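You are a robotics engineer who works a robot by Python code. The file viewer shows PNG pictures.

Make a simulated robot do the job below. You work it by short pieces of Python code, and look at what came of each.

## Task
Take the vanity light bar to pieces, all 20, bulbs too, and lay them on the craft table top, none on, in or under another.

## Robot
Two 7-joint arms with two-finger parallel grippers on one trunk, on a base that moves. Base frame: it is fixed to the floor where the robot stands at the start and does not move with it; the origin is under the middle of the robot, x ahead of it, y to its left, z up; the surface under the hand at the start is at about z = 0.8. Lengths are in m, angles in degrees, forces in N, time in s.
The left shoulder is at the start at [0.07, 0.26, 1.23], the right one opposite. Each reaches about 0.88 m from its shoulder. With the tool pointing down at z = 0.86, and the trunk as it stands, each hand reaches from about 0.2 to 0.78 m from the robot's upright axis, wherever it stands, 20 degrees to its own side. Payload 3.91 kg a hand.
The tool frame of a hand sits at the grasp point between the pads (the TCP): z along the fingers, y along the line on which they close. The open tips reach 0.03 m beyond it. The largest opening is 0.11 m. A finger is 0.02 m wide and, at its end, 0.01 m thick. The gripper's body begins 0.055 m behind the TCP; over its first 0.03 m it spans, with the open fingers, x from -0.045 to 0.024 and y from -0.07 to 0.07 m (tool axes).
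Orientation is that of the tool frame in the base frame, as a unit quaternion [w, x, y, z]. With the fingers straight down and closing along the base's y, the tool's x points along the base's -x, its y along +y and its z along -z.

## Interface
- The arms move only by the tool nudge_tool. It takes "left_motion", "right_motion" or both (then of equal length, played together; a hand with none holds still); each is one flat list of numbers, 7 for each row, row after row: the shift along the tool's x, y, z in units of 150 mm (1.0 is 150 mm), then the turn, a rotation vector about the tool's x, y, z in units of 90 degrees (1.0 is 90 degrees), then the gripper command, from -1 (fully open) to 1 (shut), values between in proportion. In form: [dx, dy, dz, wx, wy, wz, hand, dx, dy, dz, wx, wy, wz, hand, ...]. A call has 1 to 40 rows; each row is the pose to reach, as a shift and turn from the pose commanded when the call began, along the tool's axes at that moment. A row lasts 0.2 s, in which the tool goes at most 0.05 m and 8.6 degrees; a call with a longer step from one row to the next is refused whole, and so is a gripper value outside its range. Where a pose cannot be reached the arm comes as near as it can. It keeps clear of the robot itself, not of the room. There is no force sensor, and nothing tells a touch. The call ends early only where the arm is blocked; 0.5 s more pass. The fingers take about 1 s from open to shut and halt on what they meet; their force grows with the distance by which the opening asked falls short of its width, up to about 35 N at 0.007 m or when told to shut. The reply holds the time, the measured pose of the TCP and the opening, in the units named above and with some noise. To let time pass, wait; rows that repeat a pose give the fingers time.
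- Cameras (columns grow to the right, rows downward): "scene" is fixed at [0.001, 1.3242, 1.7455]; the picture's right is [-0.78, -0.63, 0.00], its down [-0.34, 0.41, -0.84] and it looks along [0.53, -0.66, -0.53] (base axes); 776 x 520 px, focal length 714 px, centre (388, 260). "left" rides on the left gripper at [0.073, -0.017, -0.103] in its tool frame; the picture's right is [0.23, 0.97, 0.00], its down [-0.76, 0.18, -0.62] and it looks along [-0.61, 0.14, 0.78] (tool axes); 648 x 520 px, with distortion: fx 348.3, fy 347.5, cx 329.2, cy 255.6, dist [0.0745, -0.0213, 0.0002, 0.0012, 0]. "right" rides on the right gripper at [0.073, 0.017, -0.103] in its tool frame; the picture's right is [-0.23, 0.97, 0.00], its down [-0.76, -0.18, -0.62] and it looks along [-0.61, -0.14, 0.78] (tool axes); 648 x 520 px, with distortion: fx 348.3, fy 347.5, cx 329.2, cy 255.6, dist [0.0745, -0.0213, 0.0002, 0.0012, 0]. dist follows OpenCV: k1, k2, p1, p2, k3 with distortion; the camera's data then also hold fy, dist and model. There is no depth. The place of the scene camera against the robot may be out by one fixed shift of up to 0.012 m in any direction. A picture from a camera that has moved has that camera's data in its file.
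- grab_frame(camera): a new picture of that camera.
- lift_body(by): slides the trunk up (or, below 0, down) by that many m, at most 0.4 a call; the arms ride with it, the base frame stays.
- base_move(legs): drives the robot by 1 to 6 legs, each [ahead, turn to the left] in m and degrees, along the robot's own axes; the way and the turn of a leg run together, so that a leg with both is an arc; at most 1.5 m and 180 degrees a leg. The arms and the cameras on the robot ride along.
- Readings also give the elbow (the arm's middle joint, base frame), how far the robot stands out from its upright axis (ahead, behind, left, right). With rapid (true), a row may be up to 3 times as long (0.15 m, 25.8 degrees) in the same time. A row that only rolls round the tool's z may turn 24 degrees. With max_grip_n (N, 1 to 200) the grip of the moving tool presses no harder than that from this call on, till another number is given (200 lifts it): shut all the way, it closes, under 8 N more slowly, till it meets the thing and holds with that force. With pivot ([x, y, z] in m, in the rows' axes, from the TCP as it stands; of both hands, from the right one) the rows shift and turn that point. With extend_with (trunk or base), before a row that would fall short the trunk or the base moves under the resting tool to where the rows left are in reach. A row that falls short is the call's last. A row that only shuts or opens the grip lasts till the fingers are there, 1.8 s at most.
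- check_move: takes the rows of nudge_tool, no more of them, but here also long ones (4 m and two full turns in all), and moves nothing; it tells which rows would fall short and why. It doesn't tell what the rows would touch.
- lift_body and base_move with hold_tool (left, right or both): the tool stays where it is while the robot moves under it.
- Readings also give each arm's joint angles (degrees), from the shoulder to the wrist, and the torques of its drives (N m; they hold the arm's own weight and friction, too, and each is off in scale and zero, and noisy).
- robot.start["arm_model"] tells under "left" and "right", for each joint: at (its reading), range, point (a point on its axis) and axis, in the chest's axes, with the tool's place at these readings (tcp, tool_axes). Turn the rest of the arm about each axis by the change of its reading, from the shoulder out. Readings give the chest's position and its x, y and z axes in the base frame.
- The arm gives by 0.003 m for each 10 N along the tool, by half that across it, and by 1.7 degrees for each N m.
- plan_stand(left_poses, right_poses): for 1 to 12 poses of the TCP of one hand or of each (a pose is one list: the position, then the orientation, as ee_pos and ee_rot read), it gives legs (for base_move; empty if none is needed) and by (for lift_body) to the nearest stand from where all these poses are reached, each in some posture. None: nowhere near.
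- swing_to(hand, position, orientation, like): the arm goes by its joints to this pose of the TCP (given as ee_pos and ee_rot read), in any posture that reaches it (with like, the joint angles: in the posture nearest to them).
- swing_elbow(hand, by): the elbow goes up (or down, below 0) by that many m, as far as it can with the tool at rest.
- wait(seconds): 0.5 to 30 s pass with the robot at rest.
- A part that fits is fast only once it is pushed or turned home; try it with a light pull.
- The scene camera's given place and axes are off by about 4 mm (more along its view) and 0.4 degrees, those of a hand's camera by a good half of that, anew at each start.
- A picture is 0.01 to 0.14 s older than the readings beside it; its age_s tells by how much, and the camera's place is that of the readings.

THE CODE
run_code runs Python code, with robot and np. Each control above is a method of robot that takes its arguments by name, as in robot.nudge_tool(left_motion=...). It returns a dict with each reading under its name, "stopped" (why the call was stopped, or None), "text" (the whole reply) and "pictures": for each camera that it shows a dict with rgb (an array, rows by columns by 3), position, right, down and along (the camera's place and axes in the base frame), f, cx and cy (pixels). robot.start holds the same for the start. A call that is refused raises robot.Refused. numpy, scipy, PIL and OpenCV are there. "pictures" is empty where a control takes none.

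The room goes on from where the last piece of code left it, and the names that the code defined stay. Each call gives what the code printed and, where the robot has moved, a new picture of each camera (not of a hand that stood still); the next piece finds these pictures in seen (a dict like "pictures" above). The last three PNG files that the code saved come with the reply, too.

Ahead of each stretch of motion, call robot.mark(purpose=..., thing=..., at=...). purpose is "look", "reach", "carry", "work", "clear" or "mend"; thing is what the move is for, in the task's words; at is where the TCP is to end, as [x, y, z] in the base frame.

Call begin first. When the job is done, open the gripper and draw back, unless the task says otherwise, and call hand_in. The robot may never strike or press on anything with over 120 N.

Request:
begin()

```text
The code runs in /workdir/runs/start0.
time_s: 0.0
left_ee_pos: [0.5207, 0.3604, 1.1416]
left_ee_rot: [0.0, 0.001, 1.0, 0.0]
left_grip_width: 0.1103
left_joint angles: [129.0, 41.1, -120.4, 97.5, -83.6, 27.7, 140.2]
left_joint torques: [22.3, -4.86, 5.5, -4.0, -0.28, 0.36, 0.16]
left_elbow: [0.3163, 0.4872, 1.4095]
right_ee_pos: [0.5536, -0.0738, 1.1498]
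right_ee_rot: [0.001, 0.002, 1.0, 0.001]
right_grip_width: 0.1098
right_joint angles: [139.7, -4.8, -146.7, 89.8, -27.7, 49.5, -172.5]
right_joint torques: [18.72, 3.88, 1.38, -5.06, -0.04, 0.09, -0.08]
right_elbow: [0.33, -0.2117, 1.497]
trunk travel left (down, up): [-0.74, 0.2]
robot x, y, heading: [-0.0007, 0.0014, 0.1]
stands out: [0.6, 0.284, 0.571, 0.323]
chest position: [0.0008, -0.0003, 1.2296]
chest axes: [[1.0, 0.0, -0.0002], [0.0, 1.0, -0.0002], [0.0002, 0.0002, 1.0]]
at 0 s; pictures: scene, right, left
```

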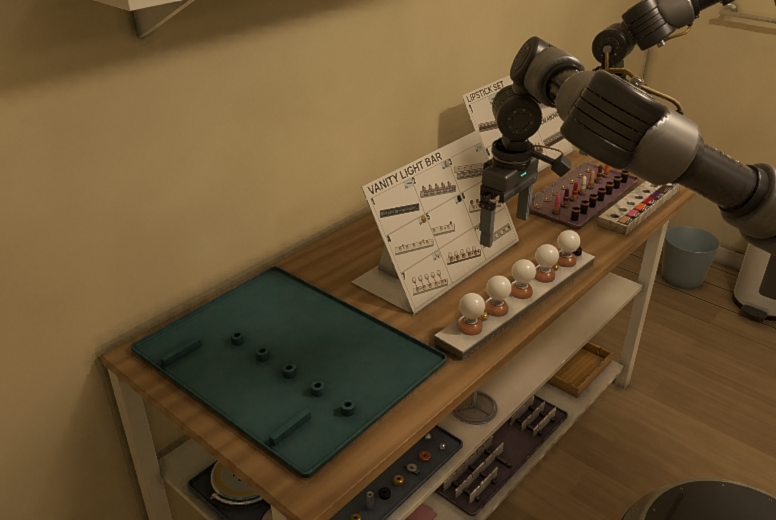

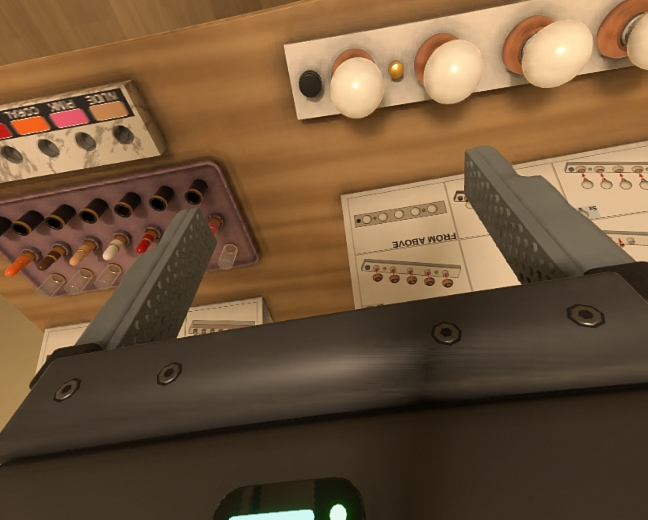

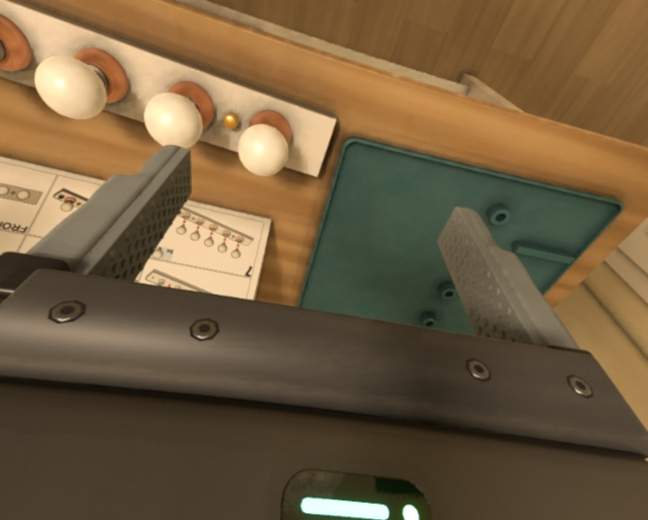

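```python
from PIL import Image
import cv2, json
S=robot.start
print(S.keys())
for k,v in S.items():
    if k not in('pictures','text'): print(k, v)
for c,p in S['pictures'].items():
    print(c,{k:v for k,v in p.items() if k!='rgb'})
def crop(img,x0,y0,x1,y1,s,name):
    im=Image.fromarray(img[y0:y1,x0:x1]).resize((int((x1-x0)*s),int((y1-y0)*s)),Image.LANCZOS); im.save(name)
crop(S['pictures']['scene']['rgb'],340,120,620,380,4,'a.png')
crop(S['pictures']['right']['rgb'],260,0,648,320,3,'b.png')
crop(S['pictures']['left']['rgb'],0,0,400,320,3,'c.png')
```

```text
dict_keys(['stopped', 'text', 'time_s', 'left_ee_pos', 'left_ee_rot', 'left_grip_width', 'left_joint angles', 'left_joint torques', 'left_elbow', 'right_ee_pos', 'right_ee_rot', 'right_grip_width', 'right_joint angles', 'right_joint torques', 'right_elbow', 'trunk travel left (down, up)', 'robot x, y, heading', 'stands out', 'chest position', 'chest axes', 'pictures', 'arm_model'])
stopped None
time_s 0.0
left_ee_pos [0.5207, 0.3604, 1.1416]
left_ee_rot [0.0, 0.001, 1.0, 0.0]
left_grip_width 0.1103
left_joint angles [129.0, 41.1, -120.4, 97.5, -83.6, 27.7, 140.2]
left_joint torques [22.3, -4.86, 5.5, -4.0, -0.28, 0.36, 0.16]
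left_elbow [0.3163, 0.4872, 1.4095]
right_ee_pos [0.5536, -0.0738, 1.1498]
right_ee_rot [0.001, 0.002, 1.0, 0.001]
right_grip_width 0.1098
right_joint angles [139.7, -4.8, -146.7, 89.8, -27.7, 49.5, -172.5]
right_joint torques [18.72, 3.88, 1.38, -5.06, -0.04, 0.09, -0.08]
right_elbow [0.33, -0.2117, 1.497]
trunk travel left (down, up) [-0.74, 0.2]
robot x, y, heading [-0.0007, 0.0014, 0.1]
stands out [0.6, 0.284, 0.571, 0.323]
chest position [0.0008, -0.0003, 1.2296]
chest axes [[1.0, 0.0, -0.0002], [0.0, 1.0, -0.0002], [0.0002, 0.0002, 1.0]]
arm_model {'left': {'at': [129.0, 41.09, -120.36, 97.54, -83.65, 27.74, 140.23], 'range': [[-66.0, 170.0], [-23.0, 147.0], [-147.0, 147.0], [2.0, 144.0], [-84.0, 84.0], [-115.0, 115.0], [-172.0, 172.0]], 'point': [[0.0698, 0.1876, 0.0001], [0.0698, 0.26, 0.0001], [0.1363, 0.3346, 0.054], [0.3149, 0.4885, 0.1785], [0.4927, 0.3364, 0.1703], [0.5205, 0.3595, 0.1017], [0.5205, 0.3595, 0.0467]], 'axis': [[0.0, -1.0, -0.0002], [-0.6294, -0.0001, 0.7771], [-0.5856, -0.6572, -0.4744], [0.285, 0.381, -0.8796], [-0.6802, -0.5662, -0.4656], [-0.6397, 0.7686, -0.0001], [-0.0002, -0.0001, 1.0]], 'slides': [False, False, False, False, False, False, False], 'tcp': [0.5205, 0.3595, -0.0883], 'tool_axes': [[-1.0, 0.0001, -0.0002], [0.0001, 1.0, 0.0001], [0.0002, 0.0001, -1.0]]}, 'right': {'at': [139.65, -4.78, -146.68, 89.82, -27.7, 49.47, -172.46], 'range': [[-66.0, 170.0], [-23.0, 147.0], [-147.0, 147.0], [2.0, 144.0], [-84.0, 84.0], [-115.0, 115.0], [-172.0, 172.0]], 'point': [[0.0698, -0.188, 0.0001], [0.0698, -0.2603, 0.0], [0.143, -0.2509, 0.0863], [0.3327, -0.2119, 0.2696], [0.4941, -0.0823, 0.1602], [0.5526, -0.0747, 0.1099], [0.5527, -0.0746, 0.0549]], 'axis': [[0.0, -1.0, -0.0002], [0.7622, 0.0001, -0.6473], [0.6451, 0.0832, 0.7596], [-0.4637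, 0.8327, 0.3027], [0.6431, 0.0814, 0.7614], [-0.1273, 0.9919, 0.0015], [0.0019, 0.0018, -1.0]], 'slides': [False, False, False, False, False, False, False], 'tcp': [0.553, -0.0743, -0.0801], 'tool_axes': [[-1.0, 0.004, -0.0019], [0.004, 1.0, 0.0018], [0.0019, 0.0018, -1.0]]}}
scene {'position': array([1.0000e-03, 1.3242e+00, 1.7455e+00]), 'right': array([-0.7756, -0.6312,  0.    ]), 'down': array([-0.3376,  0.4148, -0.845 ]), 'along': array([ 0.5333, -0.6554, -0.5348]), 'f': 714.3, 'cx': 388.0, 'cy': 260.0, 'age_s': 0.028}
right {'position': array([ 0.4799, -0.0571,  1.2535]), 'right': array([0.2312, 0.9729, 0.0021]), 'down': array([ 0.7598, -0.1818,  0.6242]), 'along': array([ 0.6077, -0.1427, -0.7812]), 'f': 348.3, 'cx': 329.2, 'cy': 255.6, 'fy': 347.5, 'dist': array([ 0.0745, -0.0213,  0.0002,  0.0012,  0.    ]), 'model': 'radial', 'age_s': 0.032}
left {'position': array([0.4469, 0.3415, 1.2429]), 'right': array([-2.271e-01,  9.739e-01,  4.000e-04]), 'down': array([0.7613, 0.1772, 0.6236]), 'along': array([ 0.6073,  0.142 , -0.7817]), 'f': 348.3, 'cx': 329.2, 'cy': 255.6, 'fy': 347.5, 'dist': array([ 0.0745, -0.0213,  0.0002,  0.0012,  0.    ]), 'model': 'radial', 'age_s': 0.021}
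at 0 s; pictures: a.png, b.png, c.png
```

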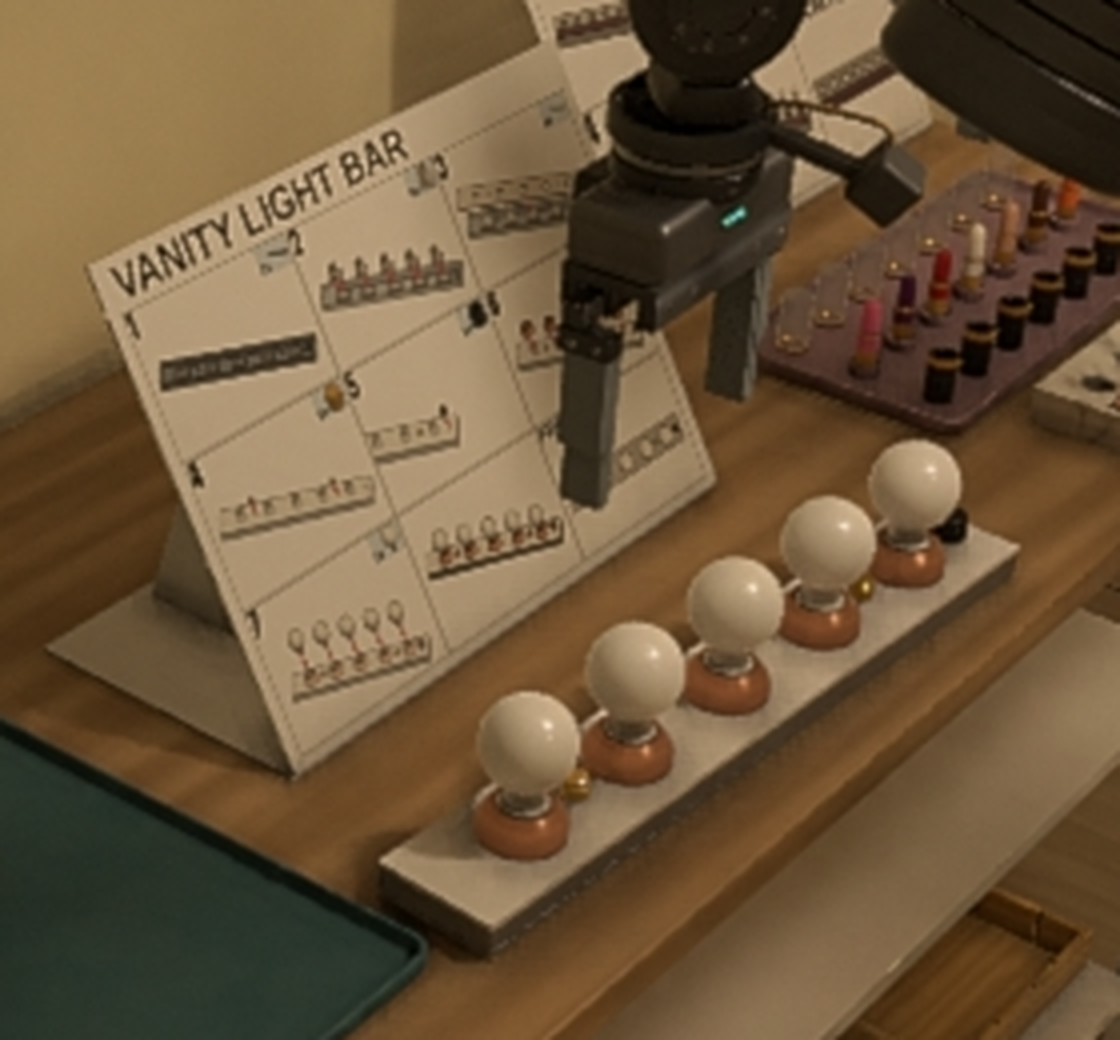

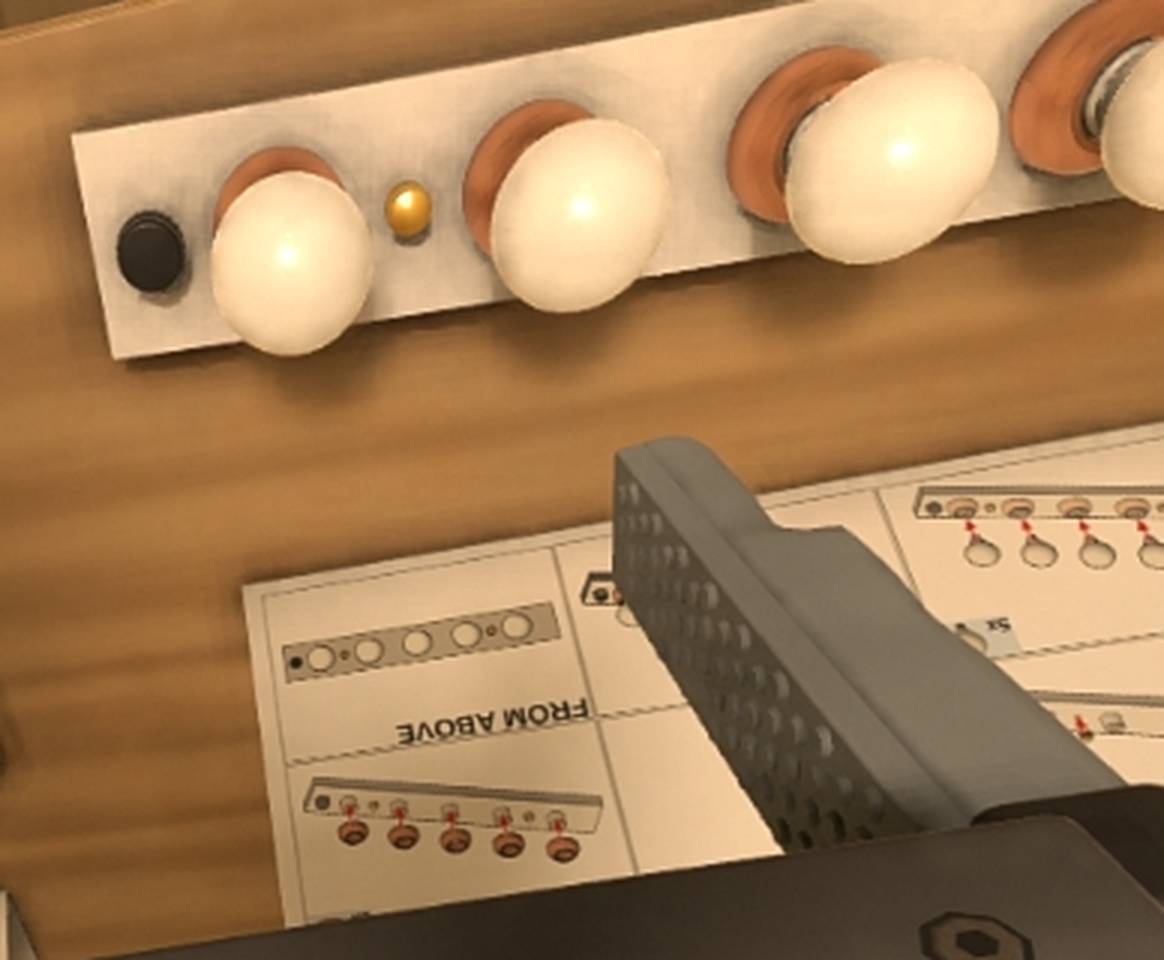

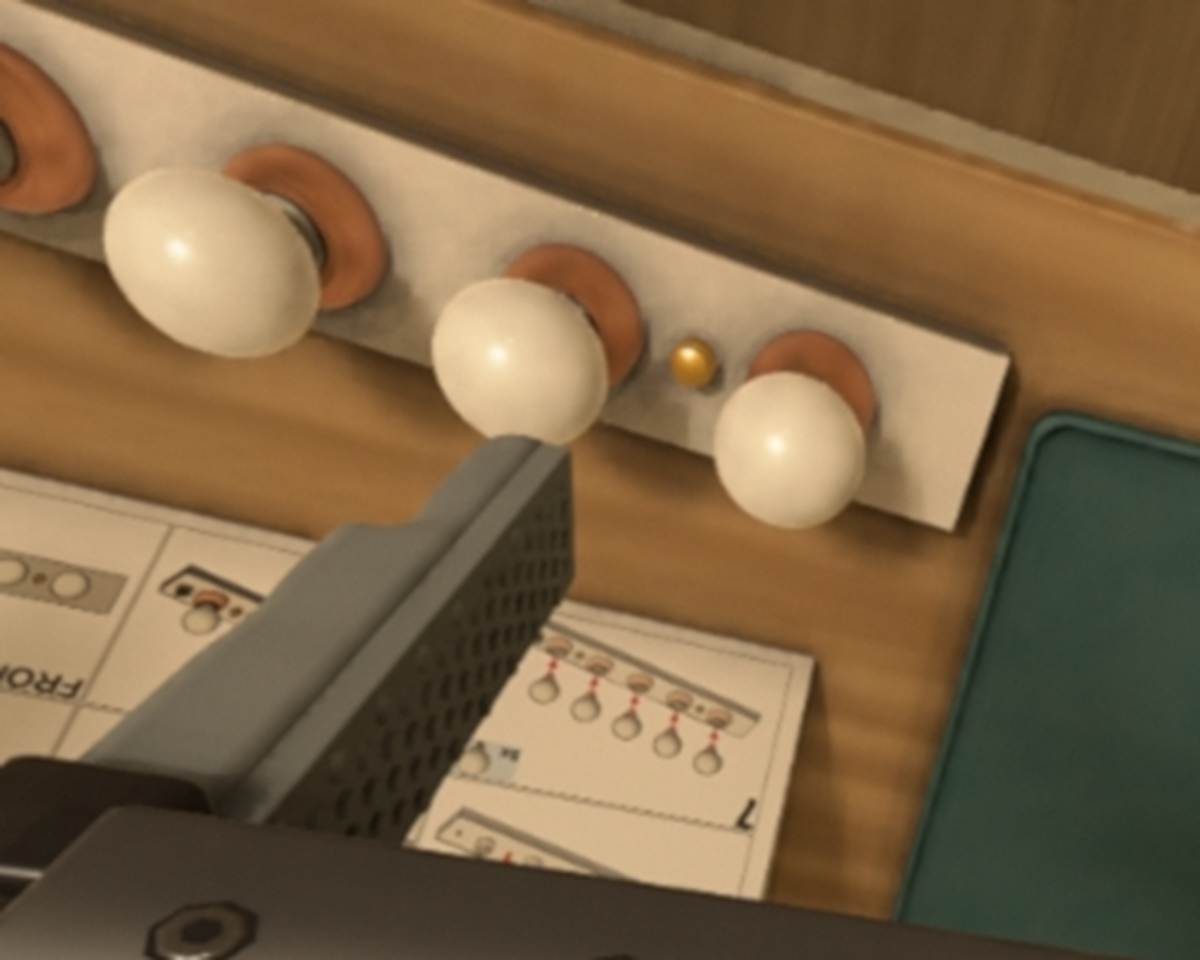

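```python
from scipy.spatial.transform import Rotation as Rot
from scipy.optimize import least_squares
def K_(p): return np.array([[p['f'],0,p['cx']],[0,p.get('fy',p['f']),p['cy']],[0,0,1.]])
def Rc(p):
    M=np.array([p['right'],p['down'],p['along']],float); u,s,vt=np.linalg.svd(M); return u@vt
def proj(p,X):
    X=np.atleast_2d(np.array(X,float)); c=(X-np.array(p['position']))@Rc(p).T
    x=c[:,0]/c[:,2]; y=c[:,1]/c[:,2]
    d=p.get('dist')
    if d is not None:
        k1,k2,p1,p2,k3=d; r2=x*x+y*y; f=1+k1*r2+k2*r2**2+k3*r2**3
        x,y=x*f+2*p1*x*y+p2*(r2+2*x*x), y*f+p1*(r2+2*y*y)+2*p2*x*y
    return np.stack([x*p['f']+p['cx'],y*p.get('fy',p['f'])+p['cy']],1)
def ray(p,uv):
    uv=np.atleast_2d(np.array(uv,float))
    d=p.get('dist')
    n=cv2.undistortPointsIter(uv.reshape(-1,1,2),K_(p),None if d is None else np.array(d),None,None,(3,50,1e-9)).reshape(-1,2)
    r=np.c_[n,np.ones(len(n))]@Rc(p); return r/np.linalg.norm(r,axis=1)[:,None]
def onz(p,uv,z):
    r=ray(p,uv); o=np.array(p['position']); t=(z-o[2])/r[:,2]; return o+r*t[:,None]
def tri(obs):
    A=np.zeros((3,3));b=np.zeros(3)
    for p,uv in obs:
        r=ray(p,uv)[0]; M=np.eye(3)-np.outer(r,r); A+=M; b+=M@np.array(p['position'])
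    X=np.linalg.solve(A,b); return X,[np.round(proj(p,X)[0]-np.array(uv),1) for p,uv in obs]
def avg(cam,n=8):
    fs=[robot.grab_frame(camera=cam) for i in range(n)]
    ps=[f['pictures'][cam] for f in fs]
    p=dict(ps[-1]); p['rgb']=np.mean([q['rgb'].astype(float) for q in ps],0).round().astype(np.uint8)
    for k in('position','right','down','along'): p[k]=np.mean([q[k] for q in ps],0)
    return p
def topview(p,z,x0,x1,y0,y1,res=0.001,grid=0.05):
    # picture: up = +x, left = +y
    xs=np.arange(x1,x0,-res); ys=np.arange(y1,y0,-res)
    XX,YY=np.meshgrid(xs,ys,indexing='ij')
    P=np.c_[XX.ravel(),YY.ravel(),np.full(XX.size,z)]
    uv=proj(p,P); c=(P-np.array(p['position']))@Rc(p).T
    bad=(c[:,2]<0.01)|((c[:,0]**2+c[:,1]**2)/c[:,2]**2>2.2); uv[bad]=-10
    im=cv2.remap(p['rgb'],uv[:,0].reshape(XX.shape).astype(np.float32),uv[:,1].reshape(XX.shape).astype(np.float32),cv2.INTER_CUBIC)
    if grid:
        ov=im.copy()
        for g in np.arange(np.ceil(x0/grid)*grid,x1,grid):
            r=int(round((x1-g)/res)); cv2.line(ov,(0,r),(im.shape[1],r),(0,255,255),1); cv2.putText(im,'%.2f'%g,(2,r-2),0,0.4,(255,255,0),1); cv2.putText(ov,'%.2f'%g,(2,r-2),0,0.4,(255,255,0),1)
        for g in np.arange(np.ceil(y0/grid)*grid,y1,grid):
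            cc=int(round((y1-g)/res)); cv2.line(ov,(cc,0),(cc,im.shape[0]),(0,255,255),1); cv2.putText(im,'%.2f'%g,(cc+2,12),0,0.4,(255,255,0),1); cv2.putText(ov,'%.2f'%g,(cc+2,12),0,0.4,(255,255,0),1)
        im=cv2.addWeighted(im,0.75,ov,0.25,0)
    return im
def save(im,n): Image.fromarray(im).save(n)
s0=avg('scene',12); r0=avg('right',8); l0=avg('left',8)
# bulbs
sb=[(340+u/4-.5,120+v/4-.5) for u,v in[(528,742),(634,670),(735,604),(827,542),(915,485)]]
print(tri([(s0,sb[0]),(l0,(789/3-.5,449/3-.5))]))
print(tri([(s0,sb[1]),(l0,(520/3-.5,362/3-.5))]))
print(tri([(s0,sb[2]),(l0,(212/3-.5,262/3-.5)),(r0,(260+892/3-.5,161/3-.5))]))
print(tri([(s0,sb[3]),(r0,(260+580/3-.5,214/3-.5))]))
print(tri([(s0,sb[4]),(r0,(260+292/3-.5,262/3-.5))]))
print('cover corners')
print(tri([(s0,(340+380/4-.5,120+860/4-.5)),(l0,(955/3-.5,530/3-.5))]))
print(tri([(s0,(340+491/4-.5,120+926/4-.5)),(l0,(1008/3-.5,355/3-.5))]))
print(tri([(s0,(340+1018/4-.5,120+548/4-.5)),(r0,(260+73/3-.5,134/3-.5))]))
print('sheet corners')
print(tri([(s0,(340+296/4-.5,120+775/4-.5)),(l0,(814/3-.5,658/3-.5))]))
print(tri([(s0,(340+716/4-.5,120+482/4-.5)),(r0,(260+243/3-.5,586/3-.5))]))
save(topview(s0,0.8,0.2,1.2,-0.7,1.2,0.00125,0.1),'a.png')
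```

```text
(array([0.60377874, 0.30793578, 0.89444844]), [array([2.6, 1.6]), array([0.5, 6.2])])
(array([0.59390681, 0.22304621, 0.8983087 ]), [array([2.7, 1.2]), array([1.7, 6.8])])
(array([0.58818235, 0.12843762, 0.8900789 ]), [array([2.3, 2.6]), array([-3. ,  4.8]), array([2.9, 2.5])])
(array([0.58147757, 0.03853537, 0.89268256]), [array([2.2, 1.2]), array([1.9, 6.1])])
(array([ 0.57239366, -0.04920971,  0.89359371]), [array([2. , 0.9]), array([2.2, 5.3])])
cover corners
(array([0.64680413, 0.3734309 , 0.83736479]), [array([2.3, 1.7]), array([-0. ,  4.6])])
(array([0.57384033, 0.37891841, 0.83640192]), [array([2.8, 1.5]), array([0.3, 6. ])])
(array([ 0.52961428, -0.11317608,  0.83743634]), [array([1.8, 0.4]), array([2.4, 4.2])])
sheet corners
(array([0.73900681, 0.32215822, 0.81666357]), [array([2.2, 2.2]), array([-0.3,  4.6])])
(array([ 0.72356338, -0.09561505,  0.81578691]), [array([1.8, 1.4]), array([1.3, 3.8])])
at 0 s; pictures: a.png
```

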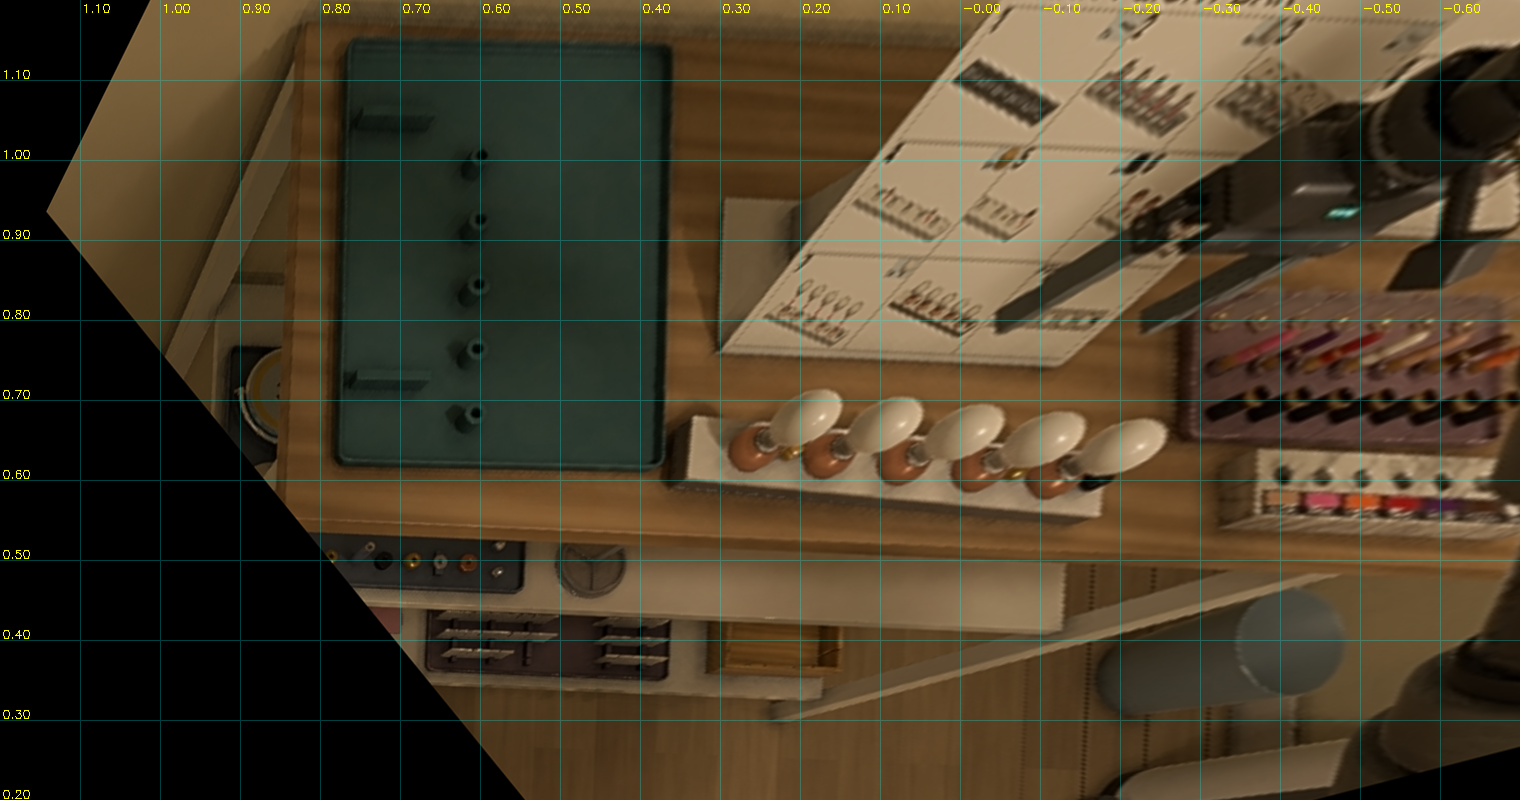

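```python
src=np.float32([(340+86/4-.5,120+264/4-.5),(340+548/4-.5,120+40/4-.5),(340+716/4-.5,120+482/4-.5),(340+296/4-.5,120+775/4-.5)])
H=cv2.getPerspectiveTransform(src,np.float32([(0,0),(1400,0),(1400,1000),(0,1000)]))
w=cv2.warpPerspective(s0['rgb'],H,(1400,1000),flags=cv2.INTER_LANCZOS4)
w=np.clip(w.astype(float)*1.35,0,255).astype(np.uint8)
save(w,'a.png')
save(topview(r0,0.8,0.4,1.0,-0.6,0.5,0.0008,0.05),'b.png')
save(topview(l0,0.8,0.4,1.0,-0.1,1.0,0.0008,0.05),'c.png')
```

```text
at 0 s; pictures: a.png, b.png, c.png
```

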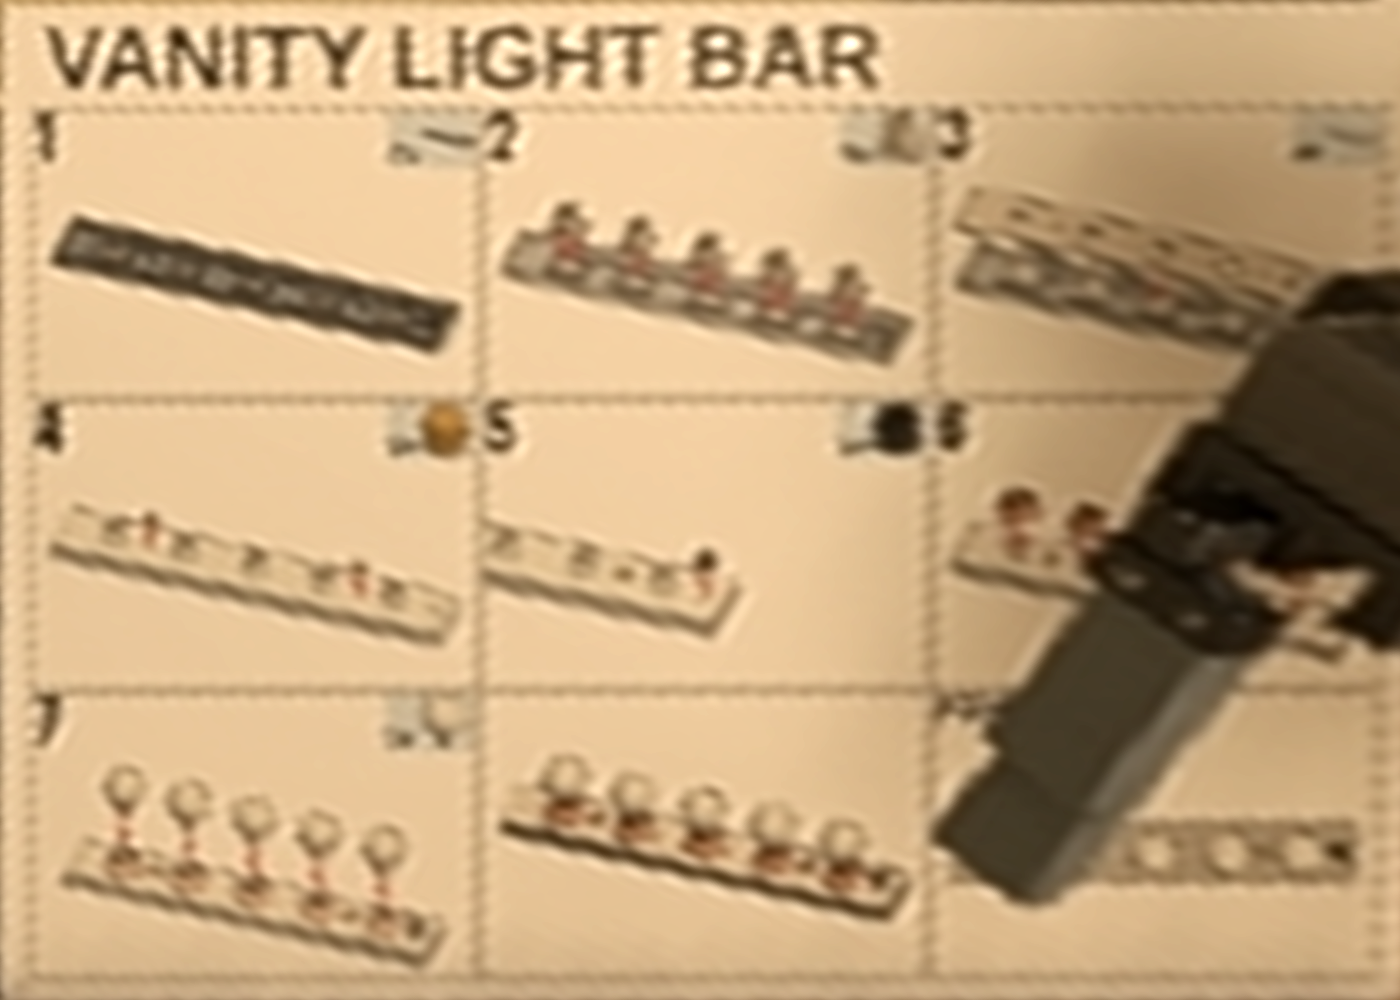

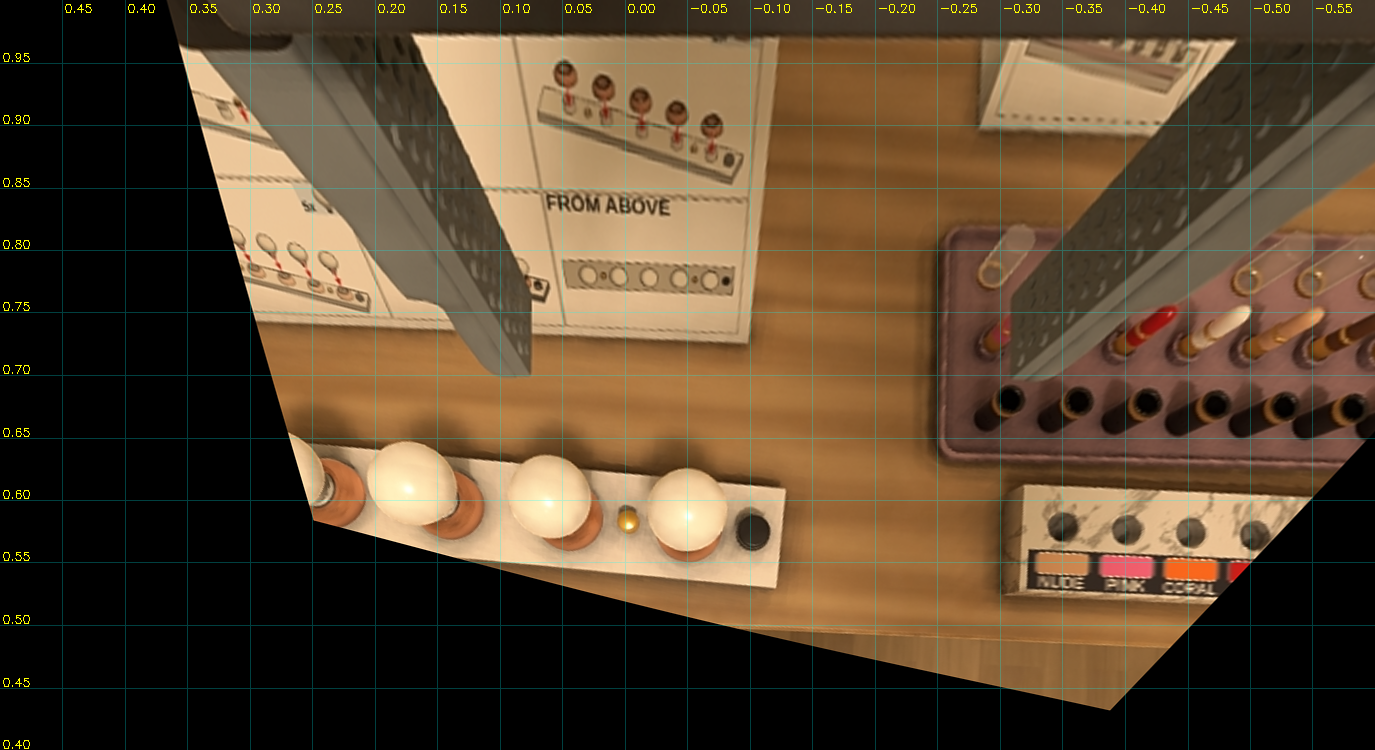

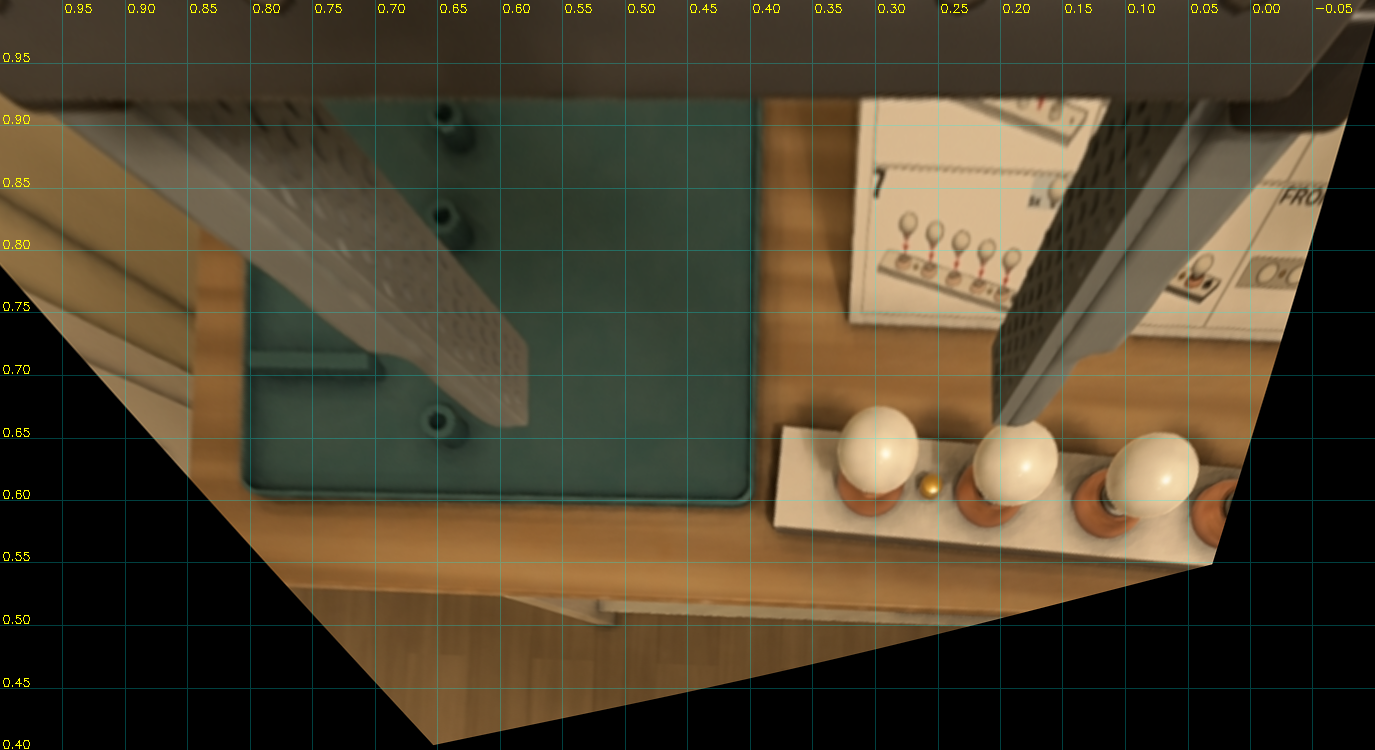

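```python
def big(p,x0,y0,x1,y1,s,name,rot=False,gain=1.0):
    im=Image.fromarray(np.clip(p['rgb'][y0:y1,x0:x1]*gain,0,255).astype(np.uint8)).resize((int((x1-x0)*s),int((y1-y0)*s)),Image.LANCZOS)
    if rot: im=im.rotate(180)
    im.save(name)
big(r0,530,140,648,260,9,'a.png',True)
big(l0,130,190,280,305,8,'b.png',True)
big(s0,425,220,605,365,8,'c.png',gain=1.4)
```

```text
at 0 s; pictures: a.png, b.png, c.png
```

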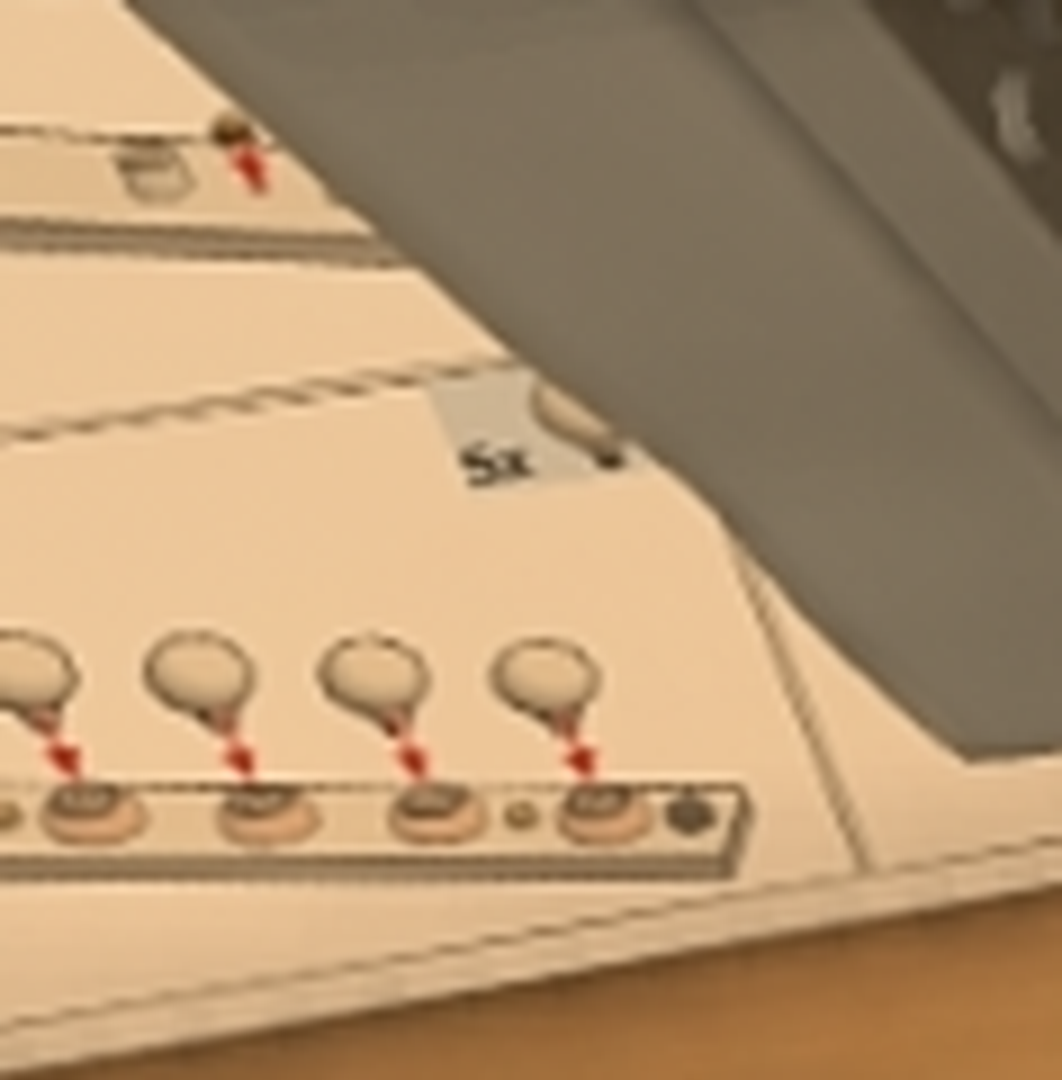

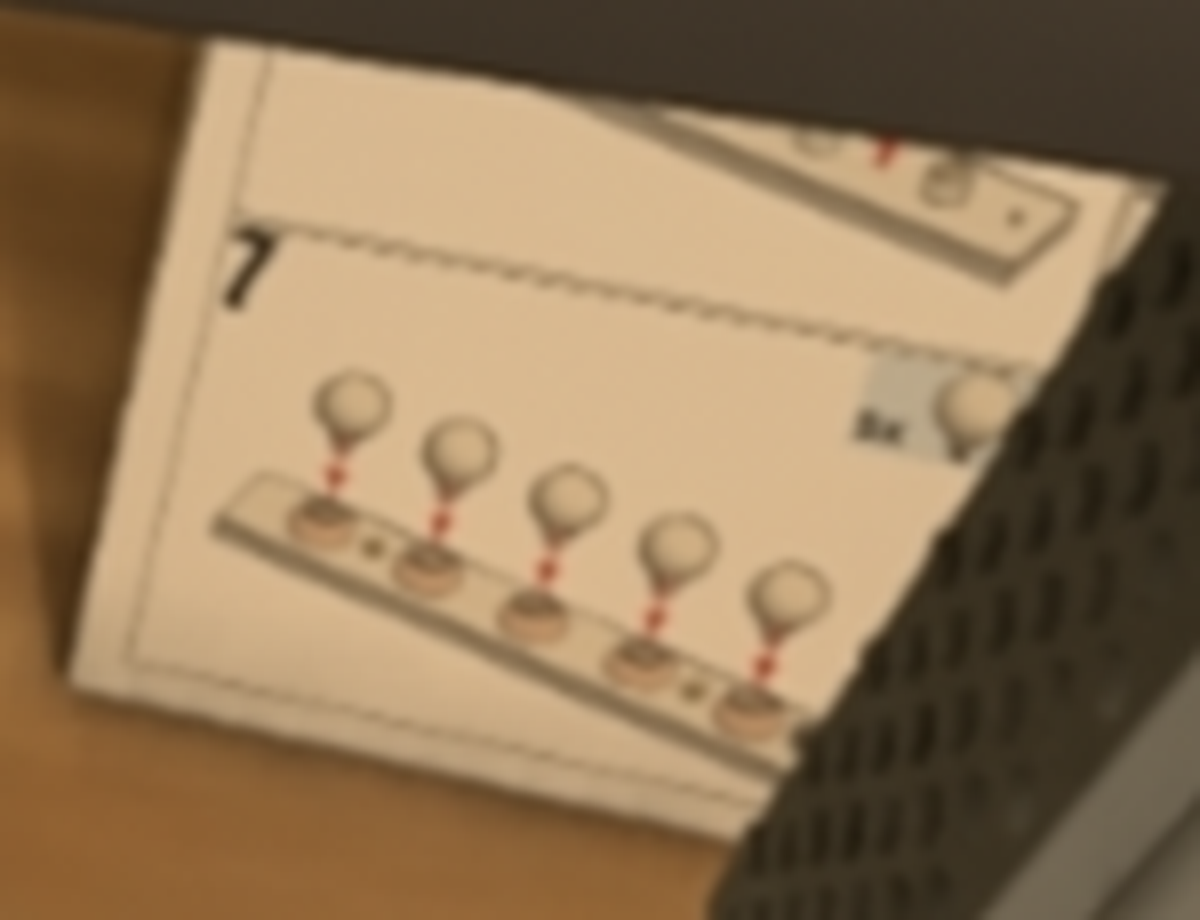

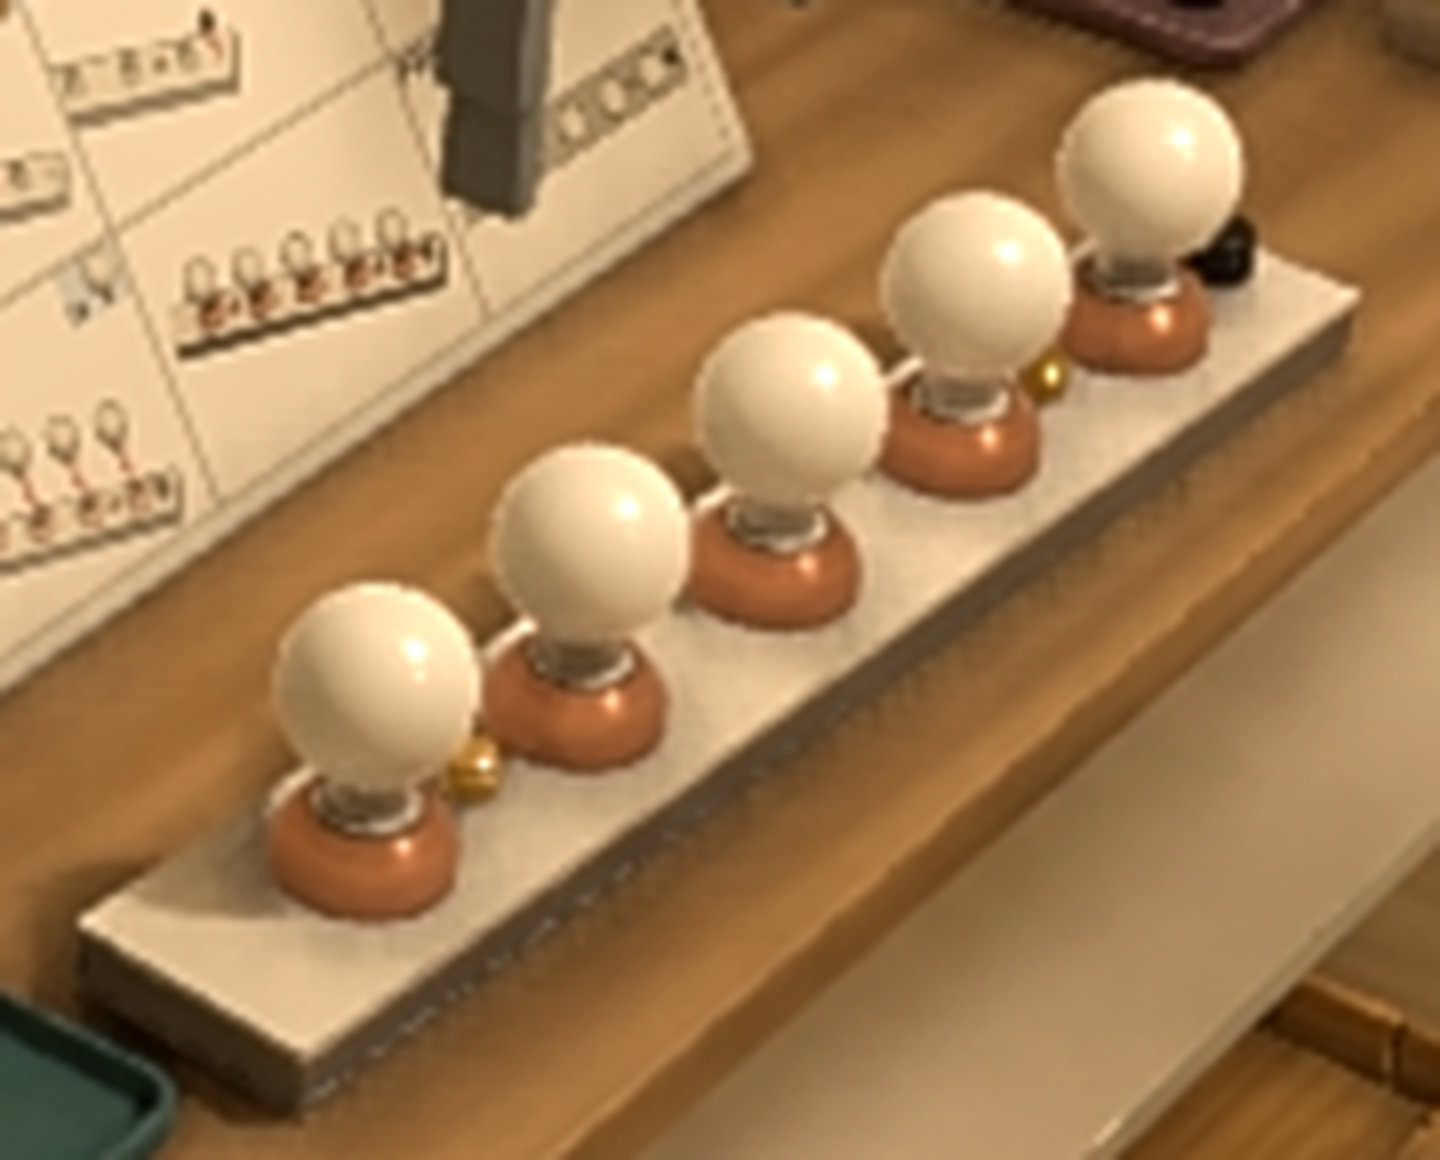

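```python
from scipy.ndimage import map_coordinates, gaussian_filter
def sph_outline(p,C,R,n=72):
    o=np.array(p['position']); d=C-o; L=np.linalg.norm(d); d/=L
    a=np.cross(d,[1,0,0.1]); a/=np.linalg.norm(a); b=np.cross(d,a)
    t=np.linspace(0,2*np.pi,n,endpoint=False); al=np.arcsin(R/L)
    return o+ (np.cos(al)*d[None]+np.sin(al)*(np.cos(t)[:,None]*a+np.sin(t)[:,None]*b))*L*np.cos(al)
def edge_search(img,pts,nrm,w=4,sign=-1):
    s=np.arange(-w,w+.01,0.25); out=[];st=[]
    for q,nn in zip(pts,nrm):
        xy=q[None]+s[:,None]*nn[None]
        v=map_coordinates(img,[xy[:,1],xy[:,0]],order=3,mode='nearest')
        g=np.gradient(v)*4; g=np.abs(g) if sign==0 else g*sign
        i=np.argmax(g); out.append(xy[i]); st.append(g[i] if 0<i<len(s)-1 else 0)
    return np.array(out),np.array(st)
def fit_sphere(p,uv,R=0.025,L=0.4,ws=(7,4,2.5)):
    img=gaussian_filter(p['rgb'][:,:,2].astype(float),0.6)
    o=np.array(p['position']); C=o+ray(p,uv)[0]*L
    for w in ws:
        pts=proj(p,sph_outline(p,C,R)); c=proj(p,C)[0]; nr=pts-c; nr/=np.linalg.norm(nr,axis=1)[:,None]
        e,st=edge_search(img,pts,nr,w); ok=st>max(3,0.35*np.percentile(st,80))
        rs=ray(p,e[ok])
        def f(C):
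            d=C-o; L=np.linalg.norm(d); return (np.arccos(np.clip(rs@d/L,-1,1))-np.arcsin(R/L))*p['f']
        r=least_squares(f,C,loss='cauchy',f_scale=0.4,x_scale=0.001); C=r.x
    return C,proj(p,C)[0],np.linalg.norm(C-o),ok.sum(),np.median(np.abs(r.fun))
obsB={}
for nm,p,lst in[('s',s0,{i:sb[i] for i in range(5)}),('l',l0,{0:(262.5,149),1:(173,120),2:(70,87)}),('r',r0,{2:(556,53),3:(453,71),4:(357,87)})]:
    for i,uv in lst.items():
        L=np.linalg.norm(np.array([0.6,0.308-0.09*i,0.895])-p['position'])
        r=fit_sphere(p,uv,L=L); obsB[nm,i]=r; print(nm,i,np.round(r[0],4),np.round(r[1],1),round(r[2],4),r[3],round(r[4],2))
print(tri([(l0,obsB['l',2][1]),(r0,obsB['r',2][1])]))
def marks(p,pts,name,box=None,s=3,gain=1):
    x0,y0,x1,y1=box or (0,0,p['rgb'].shape[1],p['rgb'].shape[0])
    im=cv2.resize(np.clip(p['rgb'][y0:y1,x0:x1]*float(gain),0,255).astype(np.uint8),None,fx=s,fy=s,interpolation=cv2.INTER_CUBIC)
    if len(pts):
        for u,v in proj(p,pts): cv2.circle(im,(int(round((u-x0+.5)*s)),int(round((v-y0+.5)*s))),2,(0,255,255),-1)
    save(im,name)
def pose(r,h):
    q=r[h+'_ee_rot']; return np.array(r[h+'_ee_pos']),Rot.from_quat([q[1],q[2],q[3],q[0]])
for h,p,n in(('left',l0,'a.png'),('right',r0,'b.png')):
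    t,R=pose(S,h); pts=[t+R.apply([x,y,z]) for x in(-.01,.01) for y in(-.055,.055,-.065,.065) for z in(.03,0)]
    marks(p,pts,n,(60,120,600,350),2.8)
```

```text
s 0 [0.5786 0.3603 0.9382] [471.5 305.5] 1.3836 44 0.0
s 1 [0.5718 0.2744 0.937 ] [498.2 287.6] 1.4428 51 0.02
s 2 [0.5669 0.1837 0.933 ] [523.2 270.8] 1.5103 46 0.01
s 3 [0.5558 0.106  0.9376] [546.5 255.3] 1.5635 57 0.02
s 4 [0.5458 0.0268 0.9407] [568.2 240.9] 1.621 52 0.02
l 0 [0.5974 0.3076 0.8965] [263.  150.3] 0.3792 68 0.0
l 1 [0.5894 0.2223 0.8967] [173.9 121.5] 0.3929 57 0.16
l 2 [0.5816 0.1369 0.8964] [71.9 88.3] 0.4244 56 0.01
r 2 [0.5835 0.1195 0.9001] [555.2  54.7] 0.4084 53 0.03
r 3 [0.5756 0.0344 0.8993] [452.   72.8] 0.3781 44 0.01
r 4 [ 0.5674 -0.0511  0.8992] [356.5  88.5] 0.365 48 0.01
(array([0.58801121, 0.12833913, 0.88204636]), [array([0.1, 0.9]), array([-0.1, -0.9])])
at 0 s; pictures: a.png, b.png
```

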